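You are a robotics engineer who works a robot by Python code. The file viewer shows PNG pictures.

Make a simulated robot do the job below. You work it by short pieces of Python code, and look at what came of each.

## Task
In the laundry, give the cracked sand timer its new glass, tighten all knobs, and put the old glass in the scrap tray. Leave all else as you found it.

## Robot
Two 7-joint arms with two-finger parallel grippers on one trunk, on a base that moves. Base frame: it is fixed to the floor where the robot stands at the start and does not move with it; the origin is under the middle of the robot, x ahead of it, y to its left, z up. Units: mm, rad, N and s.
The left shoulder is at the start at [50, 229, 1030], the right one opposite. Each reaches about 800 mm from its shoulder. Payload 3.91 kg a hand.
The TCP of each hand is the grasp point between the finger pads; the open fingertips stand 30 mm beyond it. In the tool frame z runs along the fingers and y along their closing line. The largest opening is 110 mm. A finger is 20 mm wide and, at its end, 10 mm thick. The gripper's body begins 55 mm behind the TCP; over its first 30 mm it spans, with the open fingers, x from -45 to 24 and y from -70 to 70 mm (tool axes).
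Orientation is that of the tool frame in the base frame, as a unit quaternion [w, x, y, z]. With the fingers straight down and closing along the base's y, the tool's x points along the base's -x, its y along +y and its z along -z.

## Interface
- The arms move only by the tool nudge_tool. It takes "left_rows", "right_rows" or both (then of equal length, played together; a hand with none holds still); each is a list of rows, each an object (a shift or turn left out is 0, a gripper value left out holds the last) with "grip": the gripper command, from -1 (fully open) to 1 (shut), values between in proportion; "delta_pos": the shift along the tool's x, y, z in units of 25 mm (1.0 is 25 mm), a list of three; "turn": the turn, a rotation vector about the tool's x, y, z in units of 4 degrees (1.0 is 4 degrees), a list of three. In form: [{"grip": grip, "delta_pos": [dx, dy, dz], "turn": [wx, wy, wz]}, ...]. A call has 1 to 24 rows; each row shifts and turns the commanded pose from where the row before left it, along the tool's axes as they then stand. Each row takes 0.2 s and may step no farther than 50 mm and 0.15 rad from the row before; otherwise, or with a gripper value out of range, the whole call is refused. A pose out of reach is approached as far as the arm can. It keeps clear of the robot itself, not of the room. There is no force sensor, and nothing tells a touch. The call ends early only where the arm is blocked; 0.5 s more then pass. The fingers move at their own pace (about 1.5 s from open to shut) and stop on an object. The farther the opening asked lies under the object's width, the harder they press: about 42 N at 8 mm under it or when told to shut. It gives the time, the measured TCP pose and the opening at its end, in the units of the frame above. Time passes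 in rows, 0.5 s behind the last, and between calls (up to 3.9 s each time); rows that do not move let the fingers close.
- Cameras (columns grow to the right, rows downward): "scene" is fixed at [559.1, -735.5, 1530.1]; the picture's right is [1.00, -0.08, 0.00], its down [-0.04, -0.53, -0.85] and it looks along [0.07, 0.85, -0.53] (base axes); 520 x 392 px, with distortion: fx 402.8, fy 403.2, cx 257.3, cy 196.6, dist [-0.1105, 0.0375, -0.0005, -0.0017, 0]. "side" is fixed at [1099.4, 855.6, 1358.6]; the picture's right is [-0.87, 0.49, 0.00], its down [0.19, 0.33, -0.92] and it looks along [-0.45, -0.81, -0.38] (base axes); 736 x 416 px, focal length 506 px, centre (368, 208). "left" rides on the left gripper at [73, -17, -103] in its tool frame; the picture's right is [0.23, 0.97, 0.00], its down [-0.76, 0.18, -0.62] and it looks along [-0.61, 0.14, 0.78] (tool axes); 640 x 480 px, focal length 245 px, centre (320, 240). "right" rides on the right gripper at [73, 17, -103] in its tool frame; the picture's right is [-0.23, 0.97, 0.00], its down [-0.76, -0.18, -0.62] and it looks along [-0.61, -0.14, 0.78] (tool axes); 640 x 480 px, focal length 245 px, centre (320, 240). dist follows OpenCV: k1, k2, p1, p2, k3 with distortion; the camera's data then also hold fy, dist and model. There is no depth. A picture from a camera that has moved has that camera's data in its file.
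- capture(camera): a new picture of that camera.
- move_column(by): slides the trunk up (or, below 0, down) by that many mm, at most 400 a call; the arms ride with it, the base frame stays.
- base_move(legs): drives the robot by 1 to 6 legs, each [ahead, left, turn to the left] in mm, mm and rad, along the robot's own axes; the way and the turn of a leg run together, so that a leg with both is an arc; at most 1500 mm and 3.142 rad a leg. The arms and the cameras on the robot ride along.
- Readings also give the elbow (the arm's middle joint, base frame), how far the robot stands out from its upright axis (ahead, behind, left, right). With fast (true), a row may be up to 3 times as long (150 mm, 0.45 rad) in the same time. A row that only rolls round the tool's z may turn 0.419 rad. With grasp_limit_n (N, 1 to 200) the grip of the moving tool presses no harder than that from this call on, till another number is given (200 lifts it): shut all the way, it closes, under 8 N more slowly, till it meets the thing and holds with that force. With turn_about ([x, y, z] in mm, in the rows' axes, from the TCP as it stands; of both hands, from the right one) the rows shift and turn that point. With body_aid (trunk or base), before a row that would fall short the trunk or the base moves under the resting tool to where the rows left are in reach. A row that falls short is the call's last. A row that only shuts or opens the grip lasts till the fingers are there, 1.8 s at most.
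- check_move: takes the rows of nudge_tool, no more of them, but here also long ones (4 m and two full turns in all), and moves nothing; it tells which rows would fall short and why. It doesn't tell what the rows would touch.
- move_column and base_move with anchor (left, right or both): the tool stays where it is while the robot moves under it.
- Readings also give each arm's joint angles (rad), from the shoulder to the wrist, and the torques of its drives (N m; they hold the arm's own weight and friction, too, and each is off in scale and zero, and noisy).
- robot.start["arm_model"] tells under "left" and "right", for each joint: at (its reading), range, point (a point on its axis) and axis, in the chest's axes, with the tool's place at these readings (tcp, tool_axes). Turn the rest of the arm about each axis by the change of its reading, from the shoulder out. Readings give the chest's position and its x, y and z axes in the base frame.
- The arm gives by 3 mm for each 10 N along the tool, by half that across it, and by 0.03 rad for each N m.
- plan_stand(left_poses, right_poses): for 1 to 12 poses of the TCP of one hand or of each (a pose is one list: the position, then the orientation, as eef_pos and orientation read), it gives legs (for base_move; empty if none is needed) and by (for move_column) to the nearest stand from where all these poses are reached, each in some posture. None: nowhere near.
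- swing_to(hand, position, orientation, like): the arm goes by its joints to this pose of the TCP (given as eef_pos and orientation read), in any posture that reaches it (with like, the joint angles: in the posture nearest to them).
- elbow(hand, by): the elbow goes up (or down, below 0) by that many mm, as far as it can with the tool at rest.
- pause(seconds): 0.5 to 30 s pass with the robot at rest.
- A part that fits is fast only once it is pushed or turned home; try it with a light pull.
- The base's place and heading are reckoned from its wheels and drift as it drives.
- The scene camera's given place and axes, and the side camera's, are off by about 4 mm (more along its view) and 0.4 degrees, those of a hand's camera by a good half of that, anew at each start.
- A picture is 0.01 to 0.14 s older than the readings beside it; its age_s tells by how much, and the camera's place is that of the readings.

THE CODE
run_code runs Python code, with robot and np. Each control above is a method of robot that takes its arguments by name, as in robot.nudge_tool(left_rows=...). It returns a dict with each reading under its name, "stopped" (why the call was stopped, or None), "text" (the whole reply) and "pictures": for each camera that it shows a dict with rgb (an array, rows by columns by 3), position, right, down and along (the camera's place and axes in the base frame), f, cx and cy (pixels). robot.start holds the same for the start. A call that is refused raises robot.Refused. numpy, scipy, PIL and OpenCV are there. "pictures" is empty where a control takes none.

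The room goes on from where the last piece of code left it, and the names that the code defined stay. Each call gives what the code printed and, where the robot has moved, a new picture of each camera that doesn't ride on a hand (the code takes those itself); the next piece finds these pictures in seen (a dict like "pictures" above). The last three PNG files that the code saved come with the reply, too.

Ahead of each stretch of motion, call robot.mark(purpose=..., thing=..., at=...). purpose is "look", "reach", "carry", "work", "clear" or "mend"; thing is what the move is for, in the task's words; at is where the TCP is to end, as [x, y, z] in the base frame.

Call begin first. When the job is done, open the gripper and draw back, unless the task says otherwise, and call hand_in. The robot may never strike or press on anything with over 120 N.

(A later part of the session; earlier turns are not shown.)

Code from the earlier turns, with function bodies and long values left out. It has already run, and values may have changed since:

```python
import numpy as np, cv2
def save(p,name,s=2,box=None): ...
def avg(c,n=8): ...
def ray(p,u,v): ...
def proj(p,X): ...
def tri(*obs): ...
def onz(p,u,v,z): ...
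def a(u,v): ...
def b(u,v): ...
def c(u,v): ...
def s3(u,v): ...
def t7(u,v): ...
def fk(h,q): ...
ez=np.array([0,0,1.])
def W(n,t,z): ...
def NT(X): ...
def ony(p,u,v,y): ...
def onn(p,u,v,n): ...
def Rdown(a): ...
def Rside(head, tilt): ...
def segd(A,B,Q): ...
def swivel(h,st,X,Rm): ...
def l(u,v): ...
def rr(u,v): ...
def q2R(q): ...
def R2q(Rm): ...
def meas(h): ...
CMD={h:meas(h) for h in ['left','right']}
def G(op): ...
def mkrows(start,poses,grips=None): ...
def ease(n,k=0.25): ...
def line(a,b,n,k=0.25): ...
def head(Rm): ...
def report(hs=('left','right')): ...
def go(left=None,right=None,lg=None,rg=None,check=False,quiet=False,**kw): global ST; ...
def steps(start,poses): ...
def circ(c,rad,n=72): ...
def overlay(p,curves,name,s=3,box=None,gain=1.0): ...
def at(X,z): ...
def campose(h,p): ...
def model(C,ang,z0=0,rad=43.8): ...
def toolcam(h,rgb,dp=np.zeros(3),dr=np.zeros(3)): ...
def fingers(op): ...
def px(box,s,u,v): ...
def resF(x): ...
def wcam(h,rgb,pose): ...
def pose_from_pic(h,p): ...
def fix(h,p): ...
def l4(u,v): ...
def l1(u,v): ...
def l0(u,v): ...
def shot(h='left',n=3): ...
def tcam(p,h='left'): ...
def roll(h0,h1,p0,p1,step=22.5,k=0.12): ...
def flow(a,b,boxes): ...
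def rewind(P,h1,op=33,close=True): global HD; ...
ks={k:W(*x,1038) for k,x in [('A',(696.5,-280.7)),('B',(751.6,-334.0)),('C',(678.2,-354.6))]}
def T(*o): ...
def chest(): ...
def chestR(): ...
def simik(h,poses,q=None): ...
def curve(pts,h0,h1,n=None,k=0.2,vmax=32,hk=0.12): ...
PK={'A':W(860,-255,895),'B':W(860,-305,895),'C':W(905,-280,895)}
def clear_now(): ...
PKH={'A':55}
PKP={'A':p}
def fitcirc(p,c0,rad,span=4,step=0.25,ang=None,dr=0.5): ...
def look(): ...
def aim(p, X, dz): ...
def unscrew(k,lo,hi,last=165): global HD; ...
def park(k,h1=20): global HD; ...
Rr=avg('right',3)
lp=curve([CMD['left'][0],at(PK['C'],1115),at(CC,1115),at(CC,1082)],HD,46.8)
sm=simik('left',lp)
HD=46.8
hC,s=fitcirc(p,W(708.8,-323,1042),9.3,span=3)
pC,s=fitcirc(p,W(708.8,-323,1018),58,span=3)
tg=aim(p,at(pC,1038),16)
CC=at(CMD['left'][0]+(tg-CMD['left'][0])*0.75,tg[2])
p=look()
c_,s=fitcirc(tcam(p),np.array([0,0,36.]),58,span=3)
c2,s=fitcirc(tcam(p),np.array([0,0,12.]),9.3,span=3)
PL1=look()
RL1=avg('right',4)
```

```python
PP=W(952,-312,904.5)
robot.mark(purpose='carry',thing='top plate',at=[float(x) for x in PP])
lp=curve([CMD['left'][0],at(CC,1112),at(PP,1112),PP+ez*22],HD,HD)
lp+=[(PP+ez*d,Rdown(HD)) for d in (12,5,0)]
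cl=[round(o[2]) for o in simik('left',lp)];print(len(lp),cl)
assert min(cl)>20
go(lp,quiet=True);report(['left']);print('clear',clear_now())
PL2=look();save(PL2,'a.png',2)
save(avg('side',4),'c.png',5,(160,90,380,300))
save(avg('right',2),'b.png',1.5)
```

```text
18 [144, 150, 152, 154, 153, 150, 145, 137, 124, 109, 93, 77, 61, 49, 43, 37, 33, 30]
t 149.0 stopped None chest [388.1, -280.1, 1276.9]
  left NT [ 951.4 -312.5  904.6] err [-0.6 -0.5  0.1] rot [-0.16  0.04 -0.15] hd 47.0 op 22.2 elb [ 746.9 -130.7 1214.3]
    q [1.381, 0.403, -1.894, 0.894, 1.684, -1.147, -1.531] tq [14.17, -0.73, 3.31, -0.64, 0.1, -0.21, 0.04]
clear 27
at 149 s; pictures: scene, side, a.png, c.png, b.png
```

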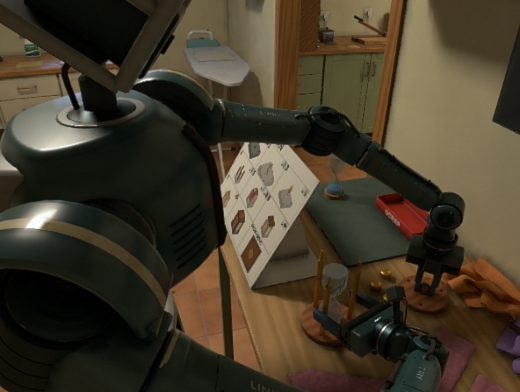

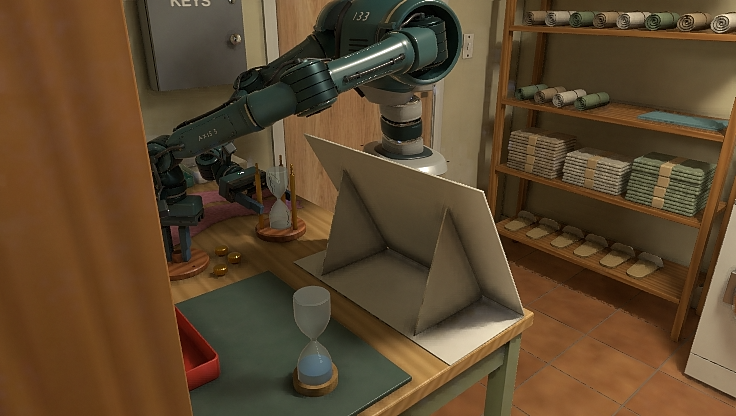

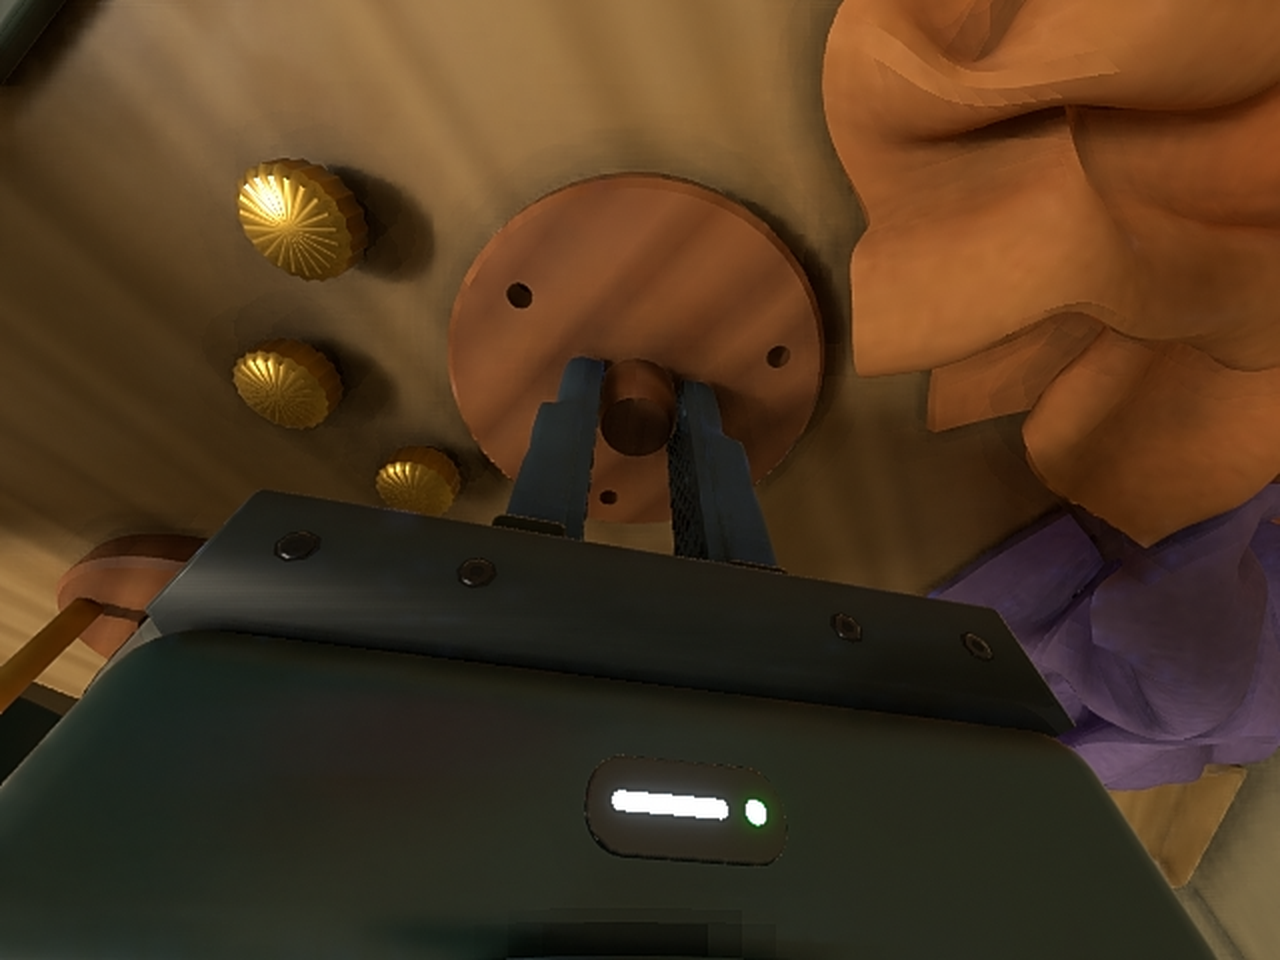

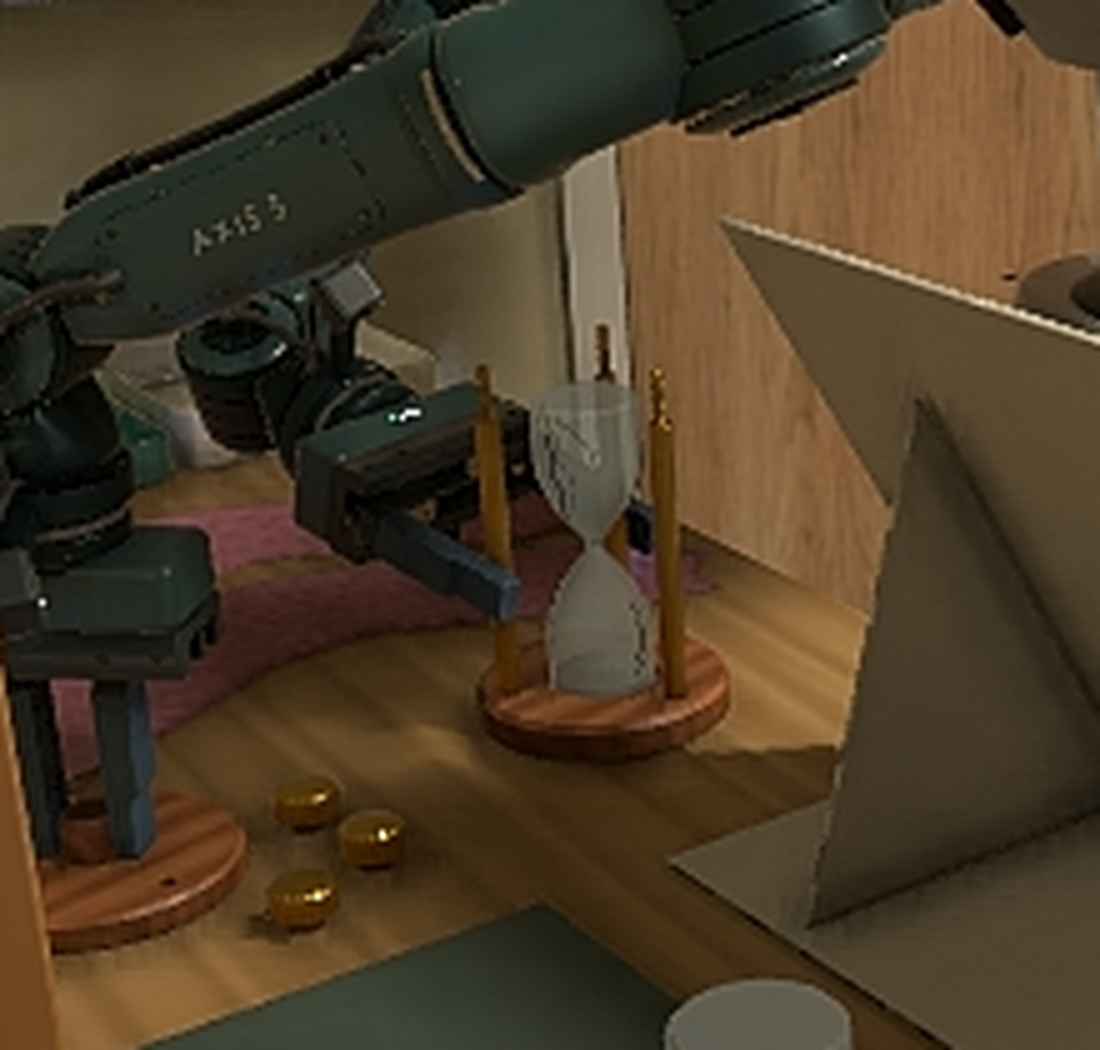

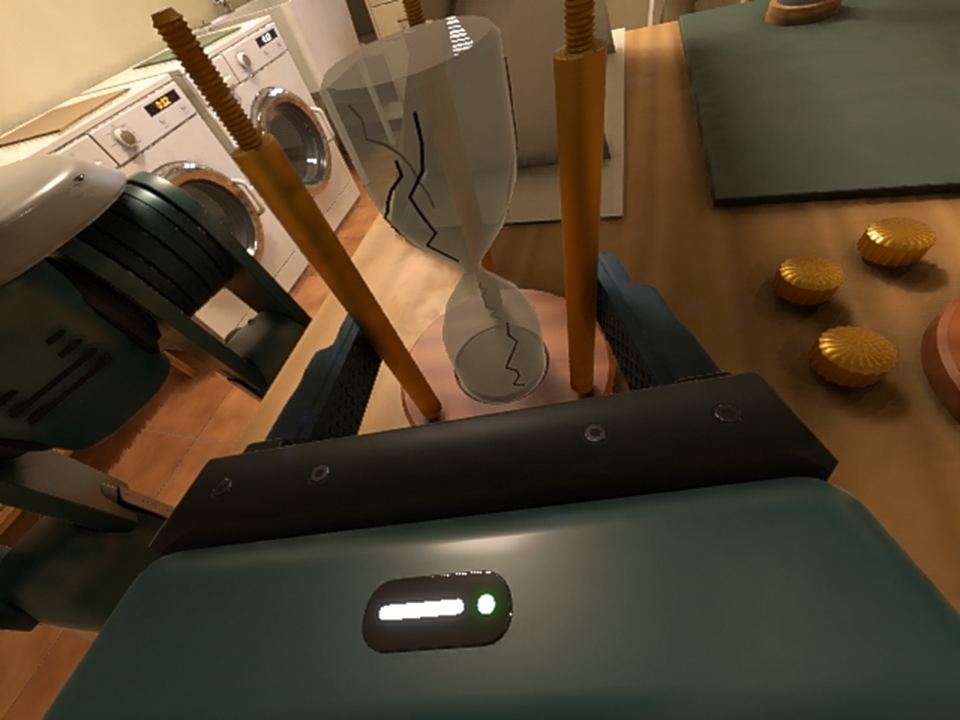

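```python
robot.mark(purpose='clear',thing='top plate',at=[float(x) for x in PP])
go([CMD['left']],lg=[G(34)],quiet=True);report(['left'])
PL3=look();print('plate shift',flow(PL2,PL3,[(248,136,272,160),(377,166,401,190)]))
GG=at(CC,1015.5)
robot.mark(purpose='reach',thing='old glass',at=[float(x) for x in GG])
lp=curve([CMD['left'][0],at(PP,1105),at(CC,1105),at(CC,1068)],HD,HD)
go(lp,lg=[None]*3+[G(62)]*(len(lp)-3),quiet=True);report(['left'])
p=look();Lm=p
gC,s=fitcirc(p,W(708.8,-323,1012),23.5,span=3);print(NT(gC),s,NT(p['pose'][0]))
overlay(p,[circ(gC,23.5)]+[circ(at(x,1031),2.3) for x in ks.values()],'b.png',5,(190,60,450,290),1.5)
```

```text
t 149.5 stopped None chest [388.3, -280.2, 1276.8]
  left NT [ 952.5 -312.2  904.9] err [ 0.5 -0.2  0.4] rot [-0.16  0.04 -0.15] hd 47.0 op 33.6 elb [ 744.6 -130.6 1213.6]
    q [1.377, 0.401, -1.894, 0.888, 1.684, -1.147, -1.532] tq [15.34, -0.15, 2.9, -0.43, -0.13, -0.1, 0.08]
plate shift [(-2.13, 0.22, 1.0), (-0.71, 0.42, 0.99)]
t 153.1 stopped None chest [386.7, -280.1, 1275.0]
  left NT [ 708.1 -324.1 1067.5] err [ 0.1 -1.  -0.5] rot [ 0.16 -0.04 -0.25] hd 47.1 op 62.5 elb [ 726.3  -30.  1321.1]
    q [1.791, 0.735, -1.878, 2.162, 1.623, -1.349, -0.627] tq [10.66, -1.45, 4.78, -0.55, -0.08, 0.03, 0.0]
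[ 709.8 -321.8 1012. ] 0.5961358183361828 [ 708.3 -322.9 1066.4]
at 153 s; pictures: scene, side, b.png
```

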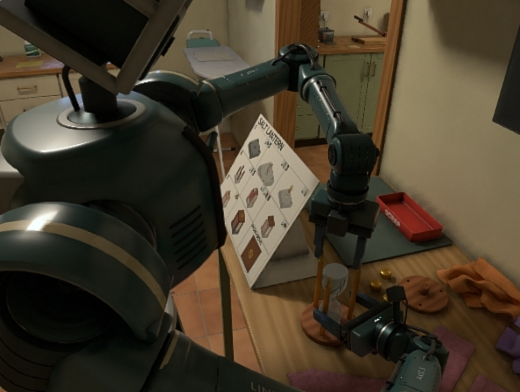

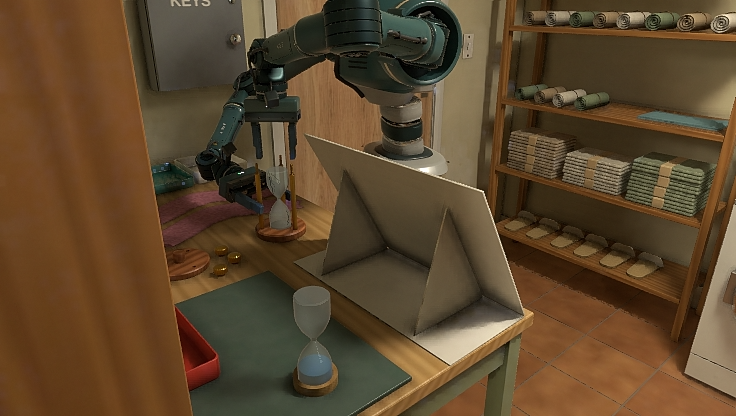

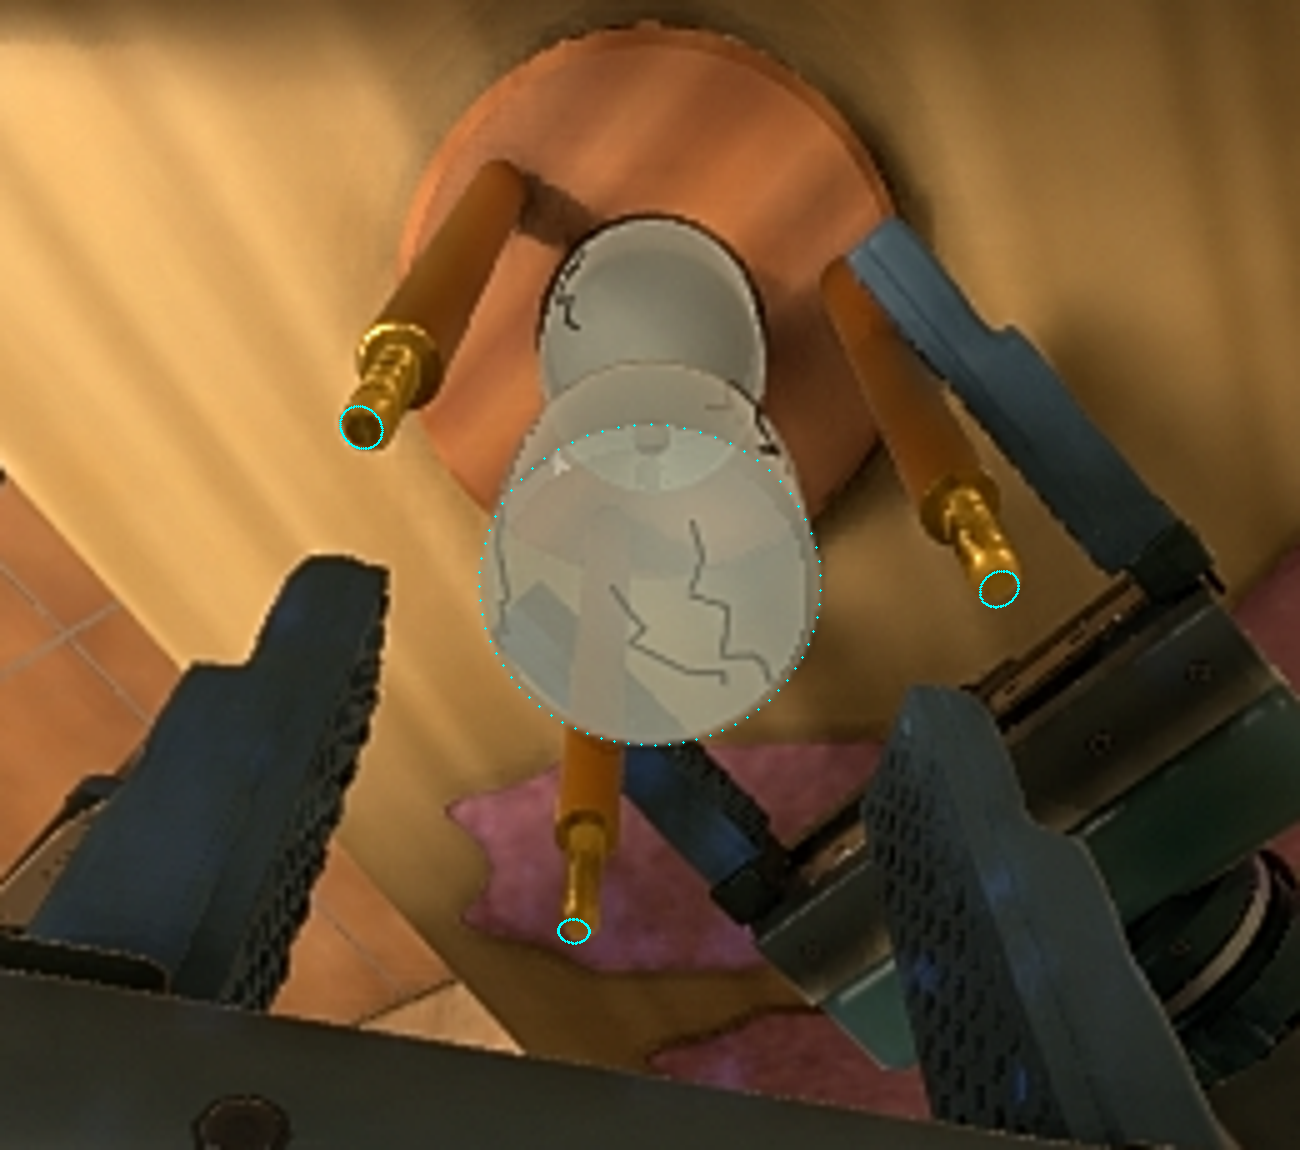

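```python
for z in (1008,1010,1012):
    for rad in (23,23.5,24):
        g_,s=fitcirc(p,W(708.8,-323,z),rad,span=2);print(z,rad,NT(g_),round(s,3))
GG=W(708.6,-322.9,1013.0)
go(line(CMD['left'],(GG,Rdown(HD)),6),quiet=True);report(['left'])
p=look();Gopen=p
c_,s=fitcirc(tcam(p),np.array([0,0,2.]),23.6,span=3);print('glass in tool',c_.round(2),s,NT(p['pose'][0]))
overlay(tcam(p),[circ(c_,23.6),circ([0,0,2],.3)],'b.png',4,(170,40,470,320),1.5)
save(avg('right',2),'a.png',1.5)
```

```text
1008 23 [ 709.1 -325.  1008. ] 0.496
1008 23.5 [ 709.3 -323.7 1008. ] 0.537
1008 24 [ 709.  -323.7 1008. ] 0.591
1010 23 [ 709.8 -323.1 1010. ] 0.495
1010 23.5 [ 709.5 -322.8 1010. ] 0.583
1010 24 [ 709.3 -322.6 1010. ] 0.59
1012 23 [ 710.1 -322.  1012. ] 0.557
1012 23.5 [ 709.8 -321.8 1012. ] 0.596
1012 24 [ 709.9 -321.2 1012. ] 0.551
t 154.5 stopped None chest [388.4, -280.1, 1275.4]
  left NT [ 707.7 -324.3 1012.2] err [-0.9 -1.4 -0.8] rot [ 0.16 -0.04 -0.25] hd 47.1 op 62.5 elb [ 731.5  -42.3 1299.3]
    q [1.686, 0.709, -1.965, 2.133, 1.477, -1.255, -0.604] tq [11.25, -1.02, 4.7, 0.4, -0.11, 0.03, 0.07]
glass in tool [1.   1.07 2.  ] 0.7692457317392829 [ 709.1 -322.  1012.5]
at 155 s; pictures: scene, side, b.png, a.png
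```

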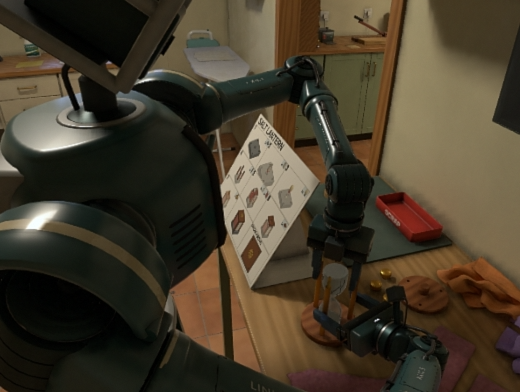

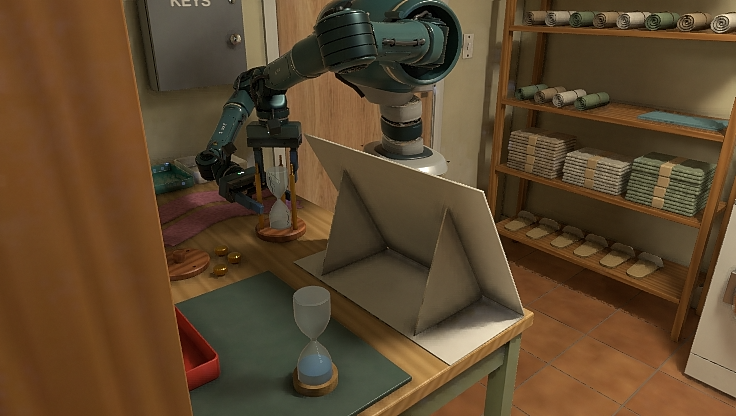

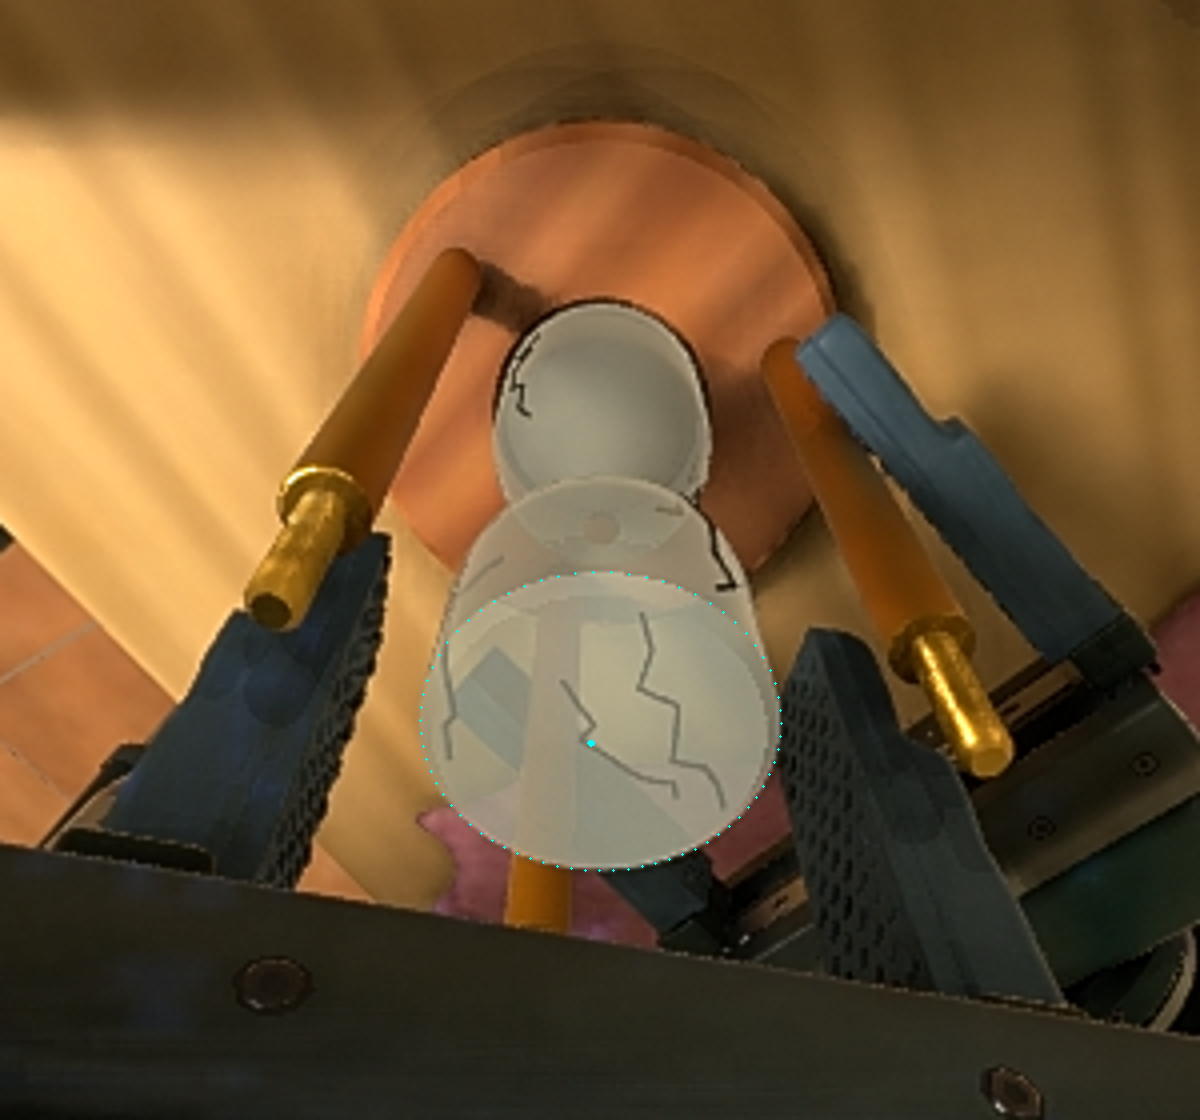

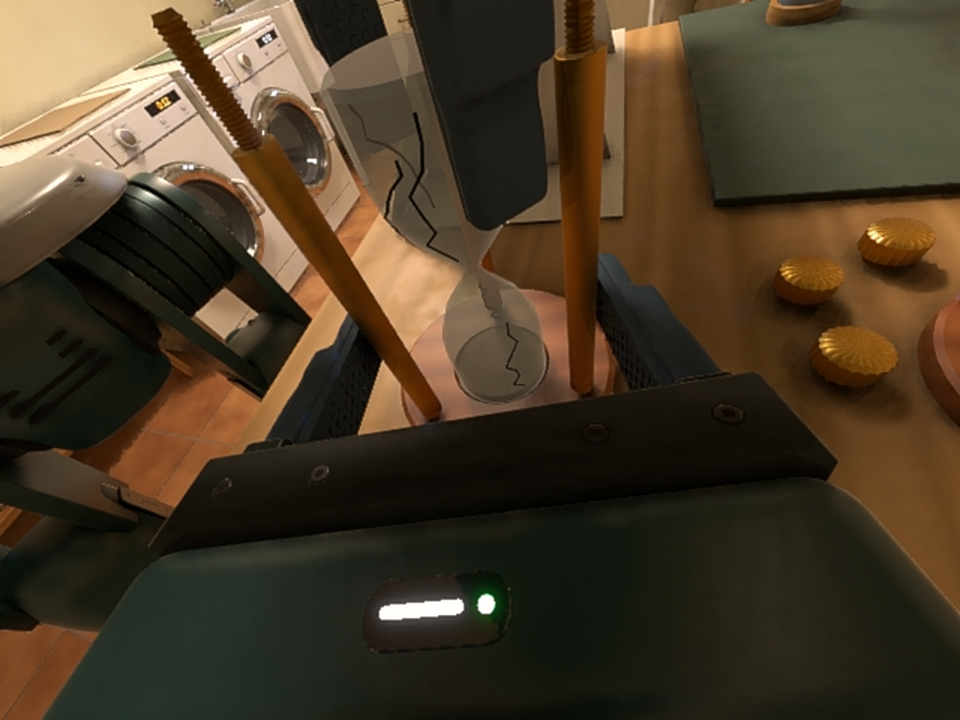

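```python
GG=GG+Rdown(HD)@np.array([0.6,1.0,0])
go([(GG,Rdown(HD))]*2,lg=[None,1],grasp_limit_n=12,quiet=True);report(['left'])
G0=look();GR0=avg('right',4);G0m=meas('left')[0].copy()
c_,s=fitcirc(tcam(G0),np.array([0,0,2.]),23.6,span=3);print('glass in tool',c_.round(2),s,NT(G0['pose'][0]))
PG=W(905,-55,1004)
robot.mark(purpose='carry',thing='old glass (out of the frame, aside until the knobs are tight)',at=[float(x) for x in PG])
go([(GG+ez*d,Rdown(HD)) for d in (2,6,12,20)],quiet=True);report(['left'])
G1=look();GR1=avg('right',4)
c_,s=fitcirc(tcam(G1),np.array([0,0,2.]),23.6,span=3);print('glass in tool',c_.round(2),s,NT(G1['pose'][0]))
overlay(tcam(G1),[circ(c_,23.6),circ([0,0,142],23.6),circ([0,0,72],4)],'b.png',4,(170,40,470,320),1.5)
save(GR1,'a.png',2)
```

```text
t 156.0 stopped None chest [388.3, -280.1, 1275.4]
  left NT [ 709.2 -322.6 1011.9] err [-0.5  0.5 -1.1] rot [ 0.16 -0.04 -0.25] hd 47.1 op 47.4 elb [ 731.5  -42.3 1299.3]
    q [1.686, 0.707, -1.963, 2.129, 1.478, -1.255, -0.607] tq [11.4, -1.15, 4.7, 0.7, -0.11, -0.02, 0.08]
glass in tool [-0.5   0.16  2.  ] 0.7770455686624459 [ 710.1 -322.5 1012.5]
t 157.2 stopped None chest [388.4, -280.1, 1275.4]
  left NT [ 707.9 -323.4 1031.6] err [-1.9 -0.3 -1.4] rot [ 0.16 -0.04 -0.25] hd 47.1 op 47.4 elb [ 729.6  -34.5 1304.7]
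    q [1.721, 0.719, -1.932, 2.143, 1.529, -1.29, -0.616] tq [10.75, -0.32, 4.48, 0.54, -0.14, 0.07, 0.06]
glass in tool [-0.55  0.16  2.  ] 0.8280607436877091 [ 709.2 -322.9 1032.4]
at 157 s; pictures: scene, side, b.png, a.png
```

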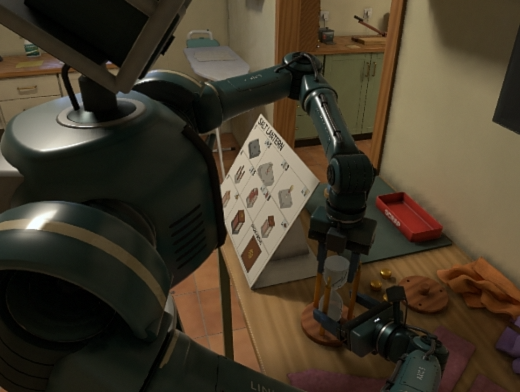

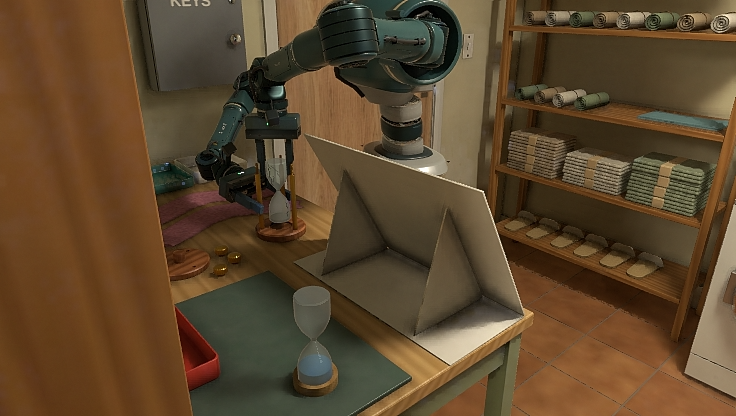

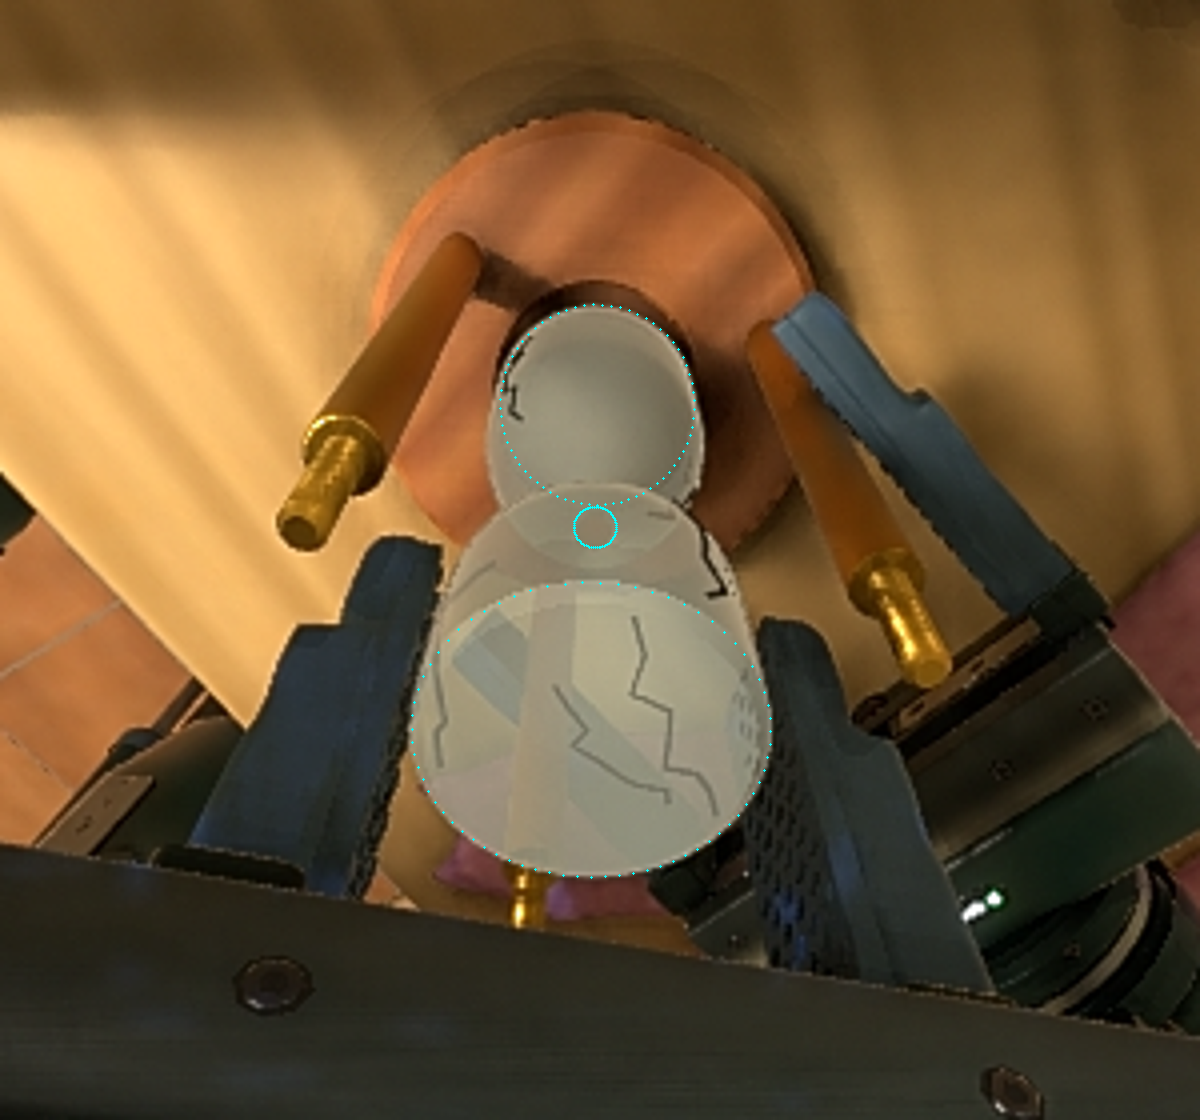

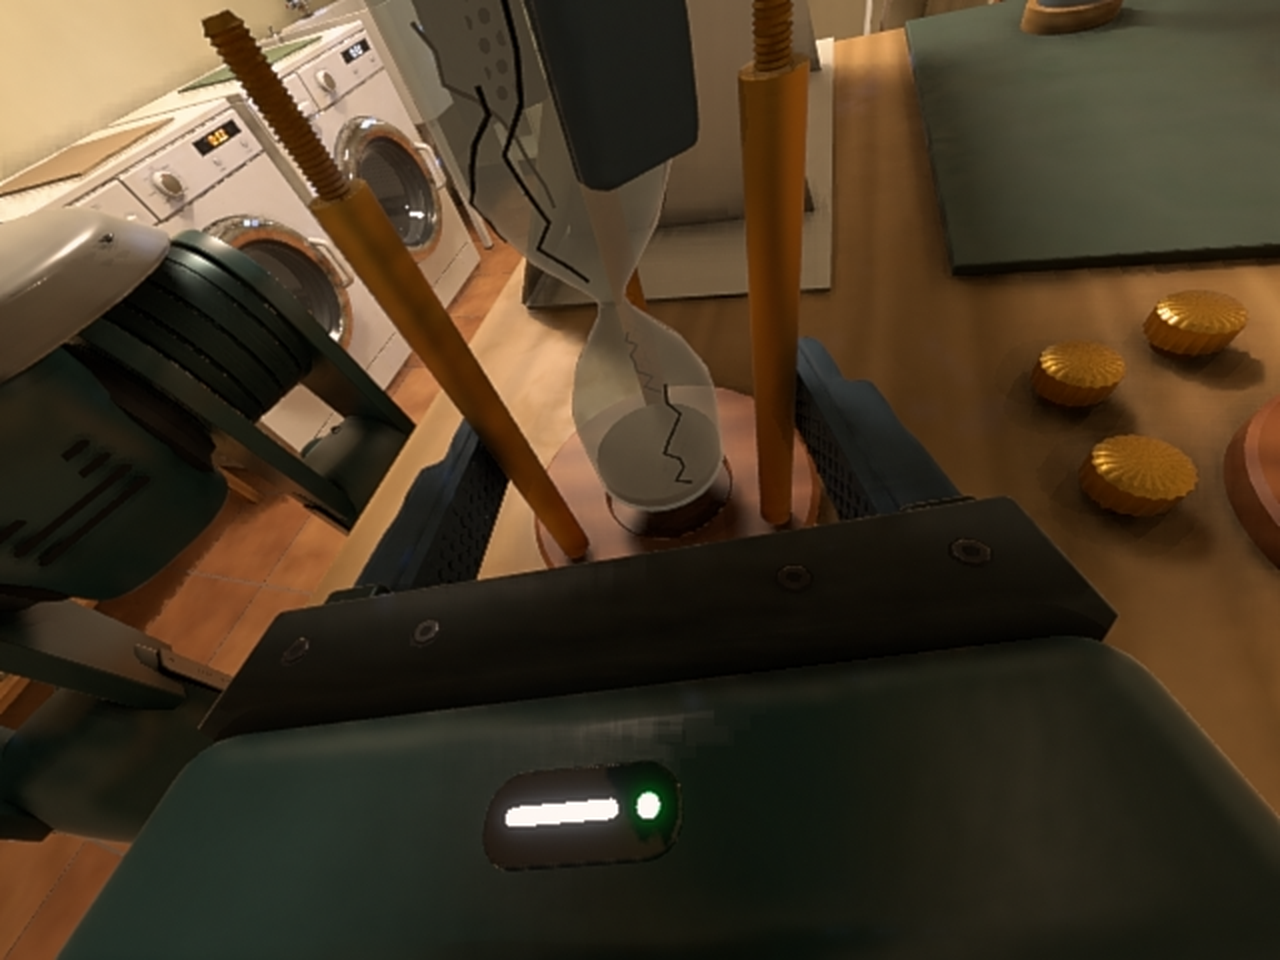

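```python
def poly(pts,r=35):
    # polyline with corners rounded by radius r
    out=[np.array(pts[0],float)]
    for a_,b_,c_ in zip(pts[:-2],pts[1:-1],pts[2:]):
        d1=min(r,np.linalg.norm(a_-b_)/2);d2=min(r,np.linalg.norm(c_-b_)/2)
        A=b_+(a_-b_)/np.linalg.norm(a_-b_)*d1;C=b_+(c_-b_)/np.linalg.norm(c_-b_)*d2
        out+=[(1-s)**2*A+2*s*(1-s)*b_+s*s*C for s in np.linspace(0,1,12)]
    out.append(np.array(pts[-1],float));return np.array(out)
def along(pl,h0,h1,vmax=32,k=0.18,n=None):
    d=np.r_[0,np.cumsum(np.linalg.norm(np.diff(pl,axis=0),axis=1))]
    if n is None:
        n=3
        while np.diff(np.r_[0,ease(n,k)]).max()*d[-1]>vmax or np.diff(np.r_[0,ease(n,.12)]).max()*abs(h1-h0)>8.4:n+=1
    return [(np.array([np.interp(s*d[-1],d,pl[:,j]) for j in range(3)]),Rdown(h0+(h1-h0)*s2)) for s,s2 in zip(ease(n,k),ease(n,.12))]
pl=poly([CMD['left'][0],at(GG,1215),W(860,-290,1205),W(905,-55,1110),PG+ez*16],r=40)
lp=along(pl,HD,HD,vmax=36,k=0.13)+[(PG+ez*d,Rdown(HD)) for d in (8,3,0)]
print(len(lp),[NT(x[0]).round().astype(int).tolist() for x in lp]);cl=[round(o[2]) for o in simik('left',lp)];print(cl)
go(lp,check=True)
```

```text
23 [[710, -323, 1045], [710, -323, 1071], [710, -323, 1107], [710, -323, 1143], [710, -323, 1179], [726, -320, 1209], [760, -312, 1212], [795, -304, 1209], [830, -296, 1207], [858, -276, 1199], [869, -245, 1187], [875, -212, 1174], [881, -180, 1160], [887, -147, 1147], [894, -114, 1134], [900, -82, 1120], [904, -59, 1094], [905, -55, 1058], [905, -55, 1032], [905, -55, 1020], [905, -55, 1012], [905, -55, 1007], [905, -55, 1004]]
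[100, 120, 148, 168, 183, 192, 188, 182, 177, 170, 162, 154, 147, 142, 138, 135, 124, 105, 91, 85, 80, 78, 76]
every row is in reach
at 157 s; pictures: scene, side
```

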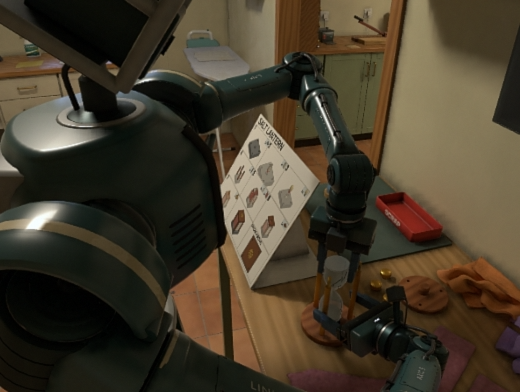

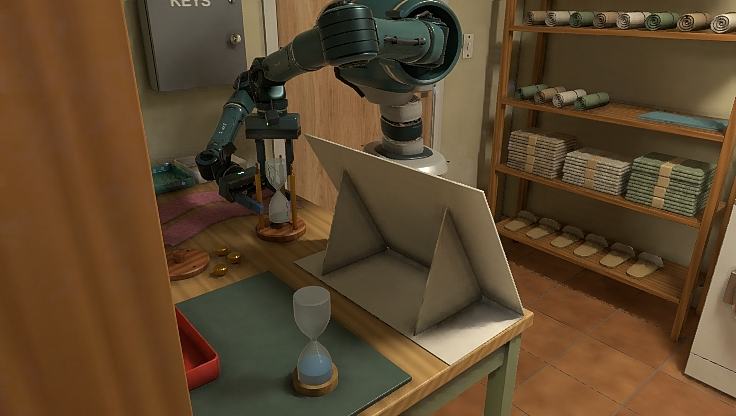

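```python
go(lp,quiet=True);report(['left']);print('clear',clear_now())
G2=look();c_,s=fitcirc(tcam(G2),np.array([0,0,2.]),23.6,span=3);print('glass in tool',c_.round(2),s,NT(G2['pose'][0]))
save(G2,'b.png',2);RE=avg('right',4);save(RE,'a.png',2)
save(avg('side',4),'c.png',5,(170,170,370,410))
```

```text
t 162.2 stopped None chest [388.1, -280.4, 1279.4]
  left NT [ 906.1  -54.6 1006.4] err [1.1 0.4 2.4] rot [ 0.06 -0.1  -0.25] hd 47.1 op 47.4 elb [ 653.6   82.  1278.8]
    q [1.628, 1.18, -1.913, 1.457, 1.628, -1.29, -1.761] tq [8.4, -2.1, 3.8, -0.45, -0.03, 0.31, 0.04]
clear 79
glass in tool [-0.47  0.09  2.  ] 0.7635386885831065 [ 905.5  -53.6 1007.1]
at 162 s; pictures: scene, side, b.png, a.png, c.png
```

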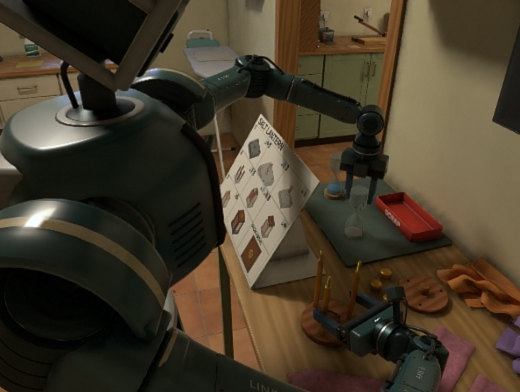

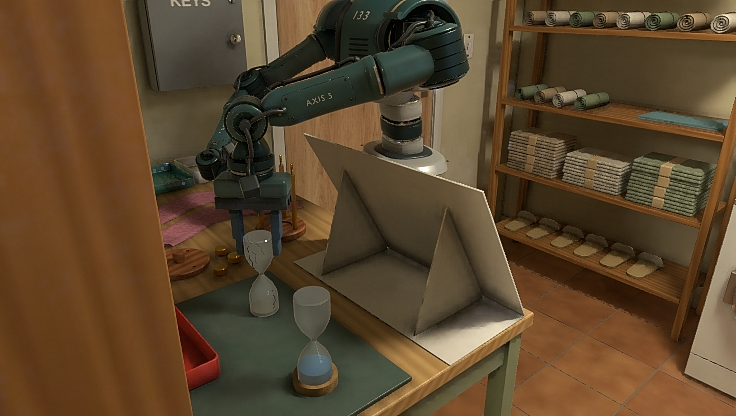

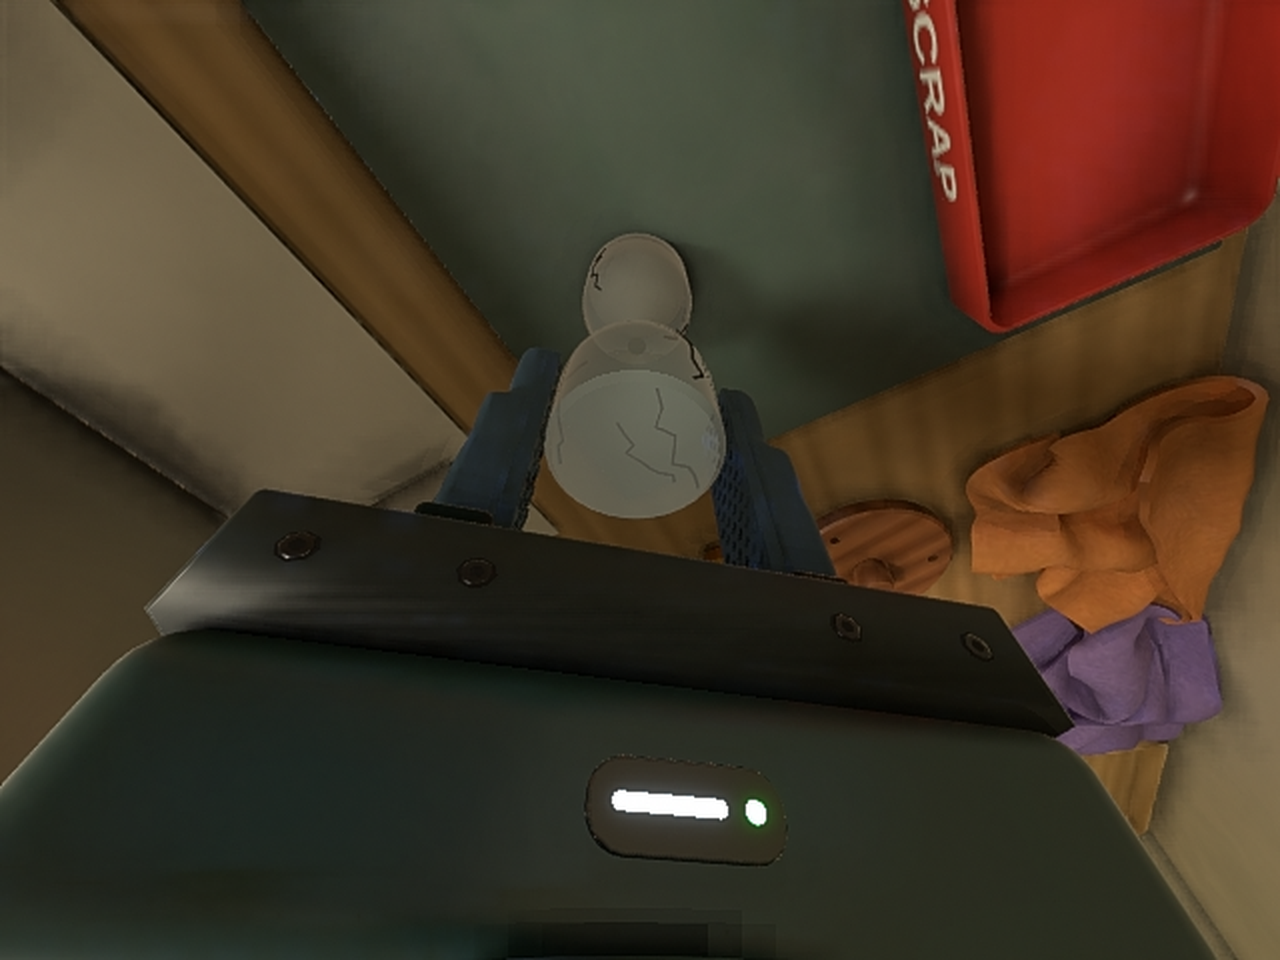

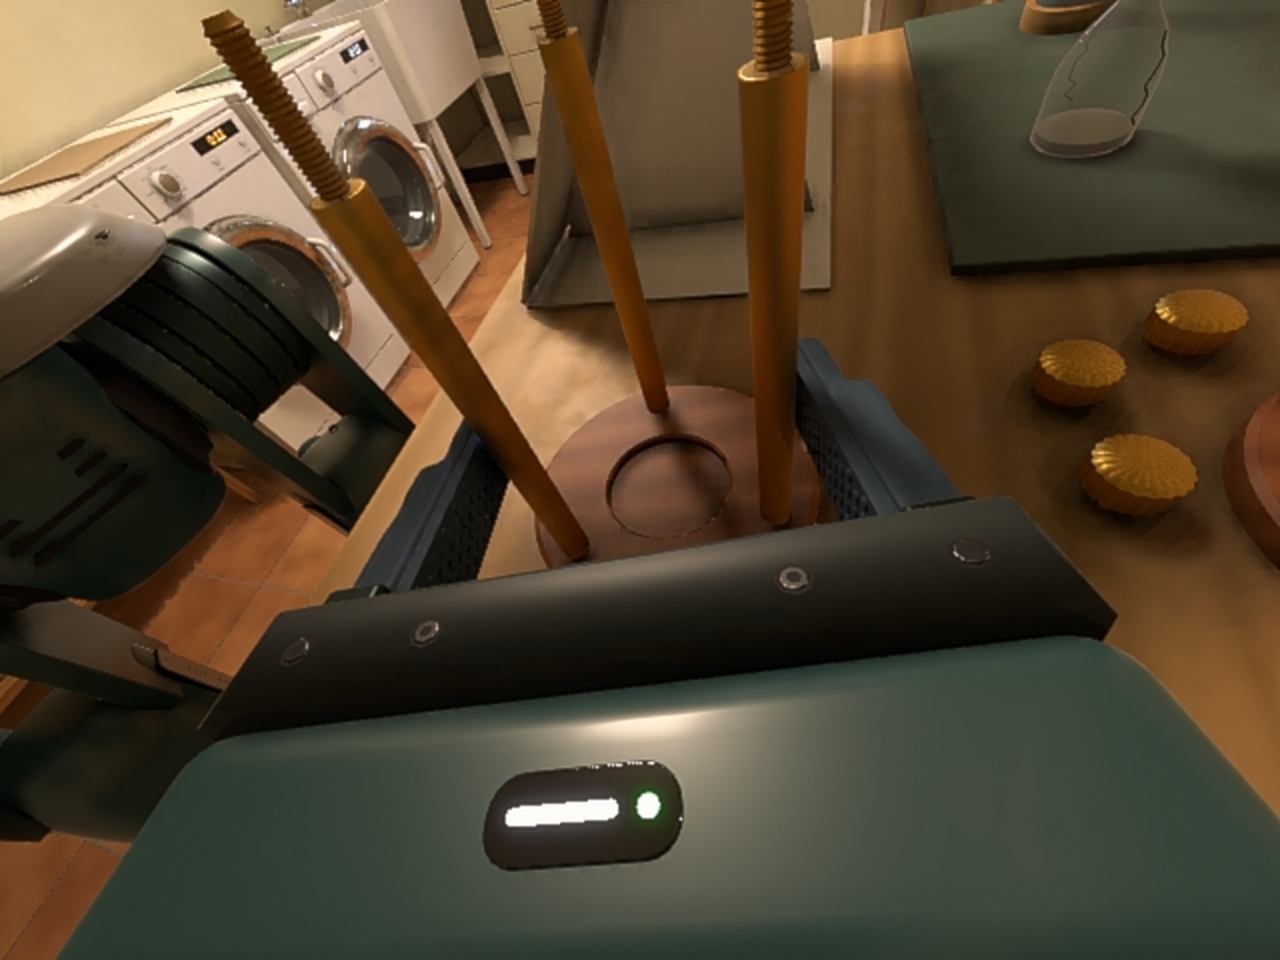

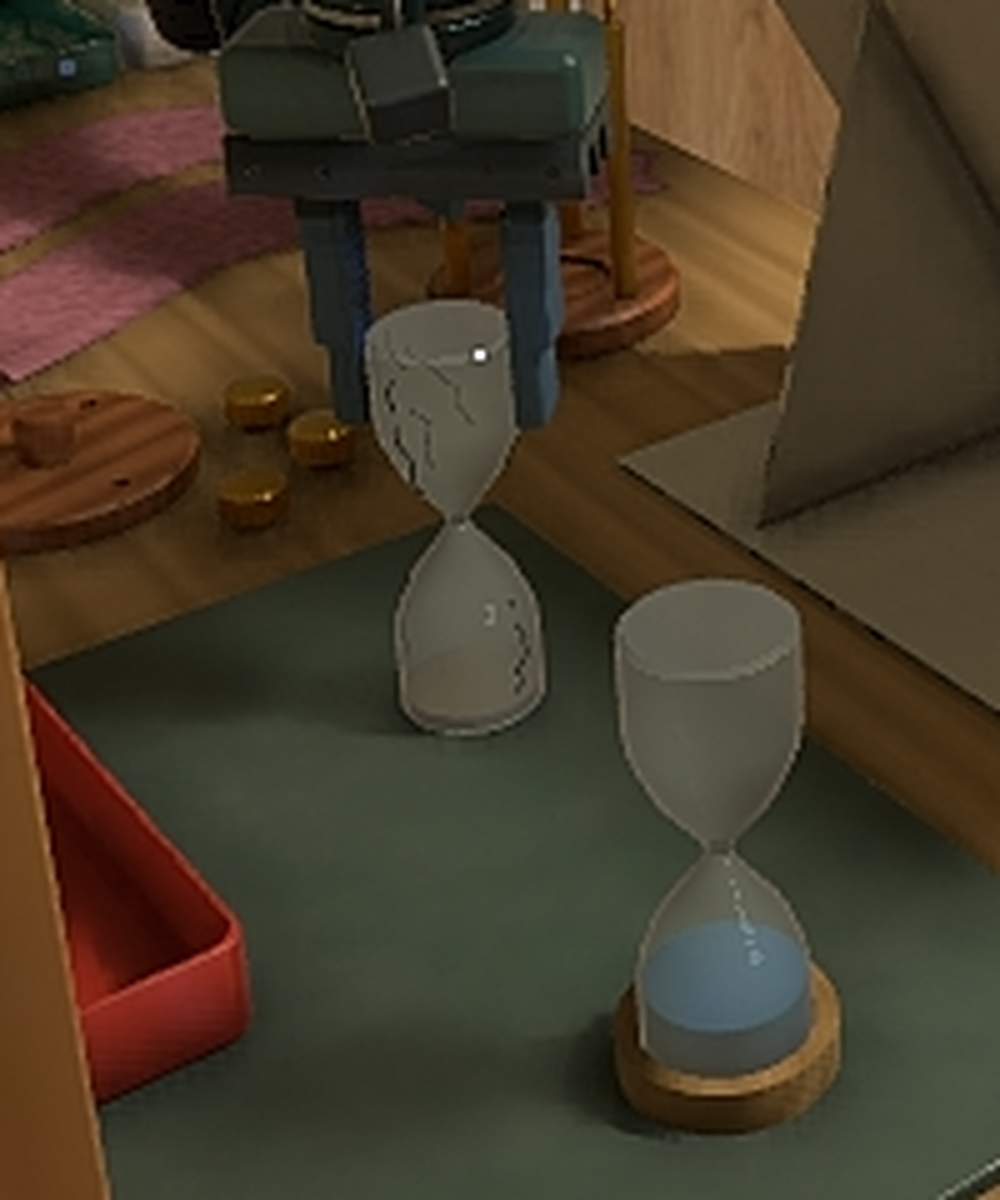

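```python
robot.mark(purpose='clear',thing='old glass',at=[float(x) for x in PG+ez*2.5])
go([(PG+ez*2.5,Rdown(HD))]*2,lg=[None,G(64)],quiet=True);report(['left'])
G3=look();c_,s=fitcirc(tcam(G3),np.array([0,0,2.]),23.6,span=3);print('glass in tool',c_.round(2),s,NT(G3['pose'][0]))
OLD=G3['pose'][0]+G3['pose'][1]@c_;print('old',NT(OLD))
NG=W(941,150,1007)
robot.mark(purpose='reach',thing='new glass',at=[float(x) for x in NG])
pl=poly([CMD['left'][0],at(PG,1075),at(NG,1075),at(NG,1055)],r=25)
lp=along(pl,HD,HD,vmax=34)
sm=simik('left',lp);print(len(lp),[round(o[2]) for o in sm],sm[-1][0].round(2),[NT(x[0]).round().astype(int).tolist() for x in lp[:5]])
go(lp,quiet=True);report(['left'])
p=look();N0=p
for z in (1002,1005,1008):
    g_,s=fitcirc(p,at(NG,z),23.6,span=6);print(z,NT(g_),round(s,3))
g_,s=fitcirc(p,at(NG,1005),23.6,span=6)
overlay(p,[circ(g_,23.6),circ(at(g_,865),23.6),circ(at(g_,935),4),circ(at(g_,877),32)],'b.png',5,(190,60,450,290),1.5)
print(NT(p['pose'][0]))
```

```text
t 162.9 stopped None chest [388.6, -280.1, 1279.2]
  left NT [ 906.8  -54.6 1006. ] err [ 1.8  0.4 -0.5] rot [ 0.16 -0.04 -0.25] hd 47.1 op 64.5 elb [ 650.    79.9 1278.5]
    q [1.627, 1.18, -1.913, 1.459, 1.628, -1.288, -1.759] tq [10.73, -0.62, 5.18, -0.05, -0.12, 0.05, 0.05]
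glass in tool [-2.28 -0.92  2.  ] 0.5611214821087864 [ 905.4  -53.9 1005.2]
old [ 903.1  -55.  1003.2]
10 [86, 103, 114, 114, 113, 113, 113, 112, 109, 101] [ 1.64  1.19 -1.87  0.76  1.76 -1.43 -2.48] [[905, -55, 1020], [905, -55, 1052], [908, -37, 1074], [914, -6, 1075], [919, 26, 1075]]
t 165.3 stopped None chest [388.0, -281.6, 1272.8]
  left NT [ 942.   149.1 1055. ] err [ 1.  -0.9  0. ] rot [-0.1  -0.06 -0.05] hd 46.9 op 64.5 elb [ 647.5   83.5 1279.2]
    q [1.649, 1.185, -1.864, 0.744, 1.754, -1.447, -2.485] tq [10.75, -1.23, 3.37, -0.77, -0.16, 0.09, 0.09]
1002 [ 940.2  148.9 1002. ] 0.538
1005 [ 941.5  150.  1005. ] 0.584
1008 [ 942.5  151.1 1008. ] 0.549
[ 942.3  151.8 1053.4]
at 165 s; pictures: scene, side, b.png
```

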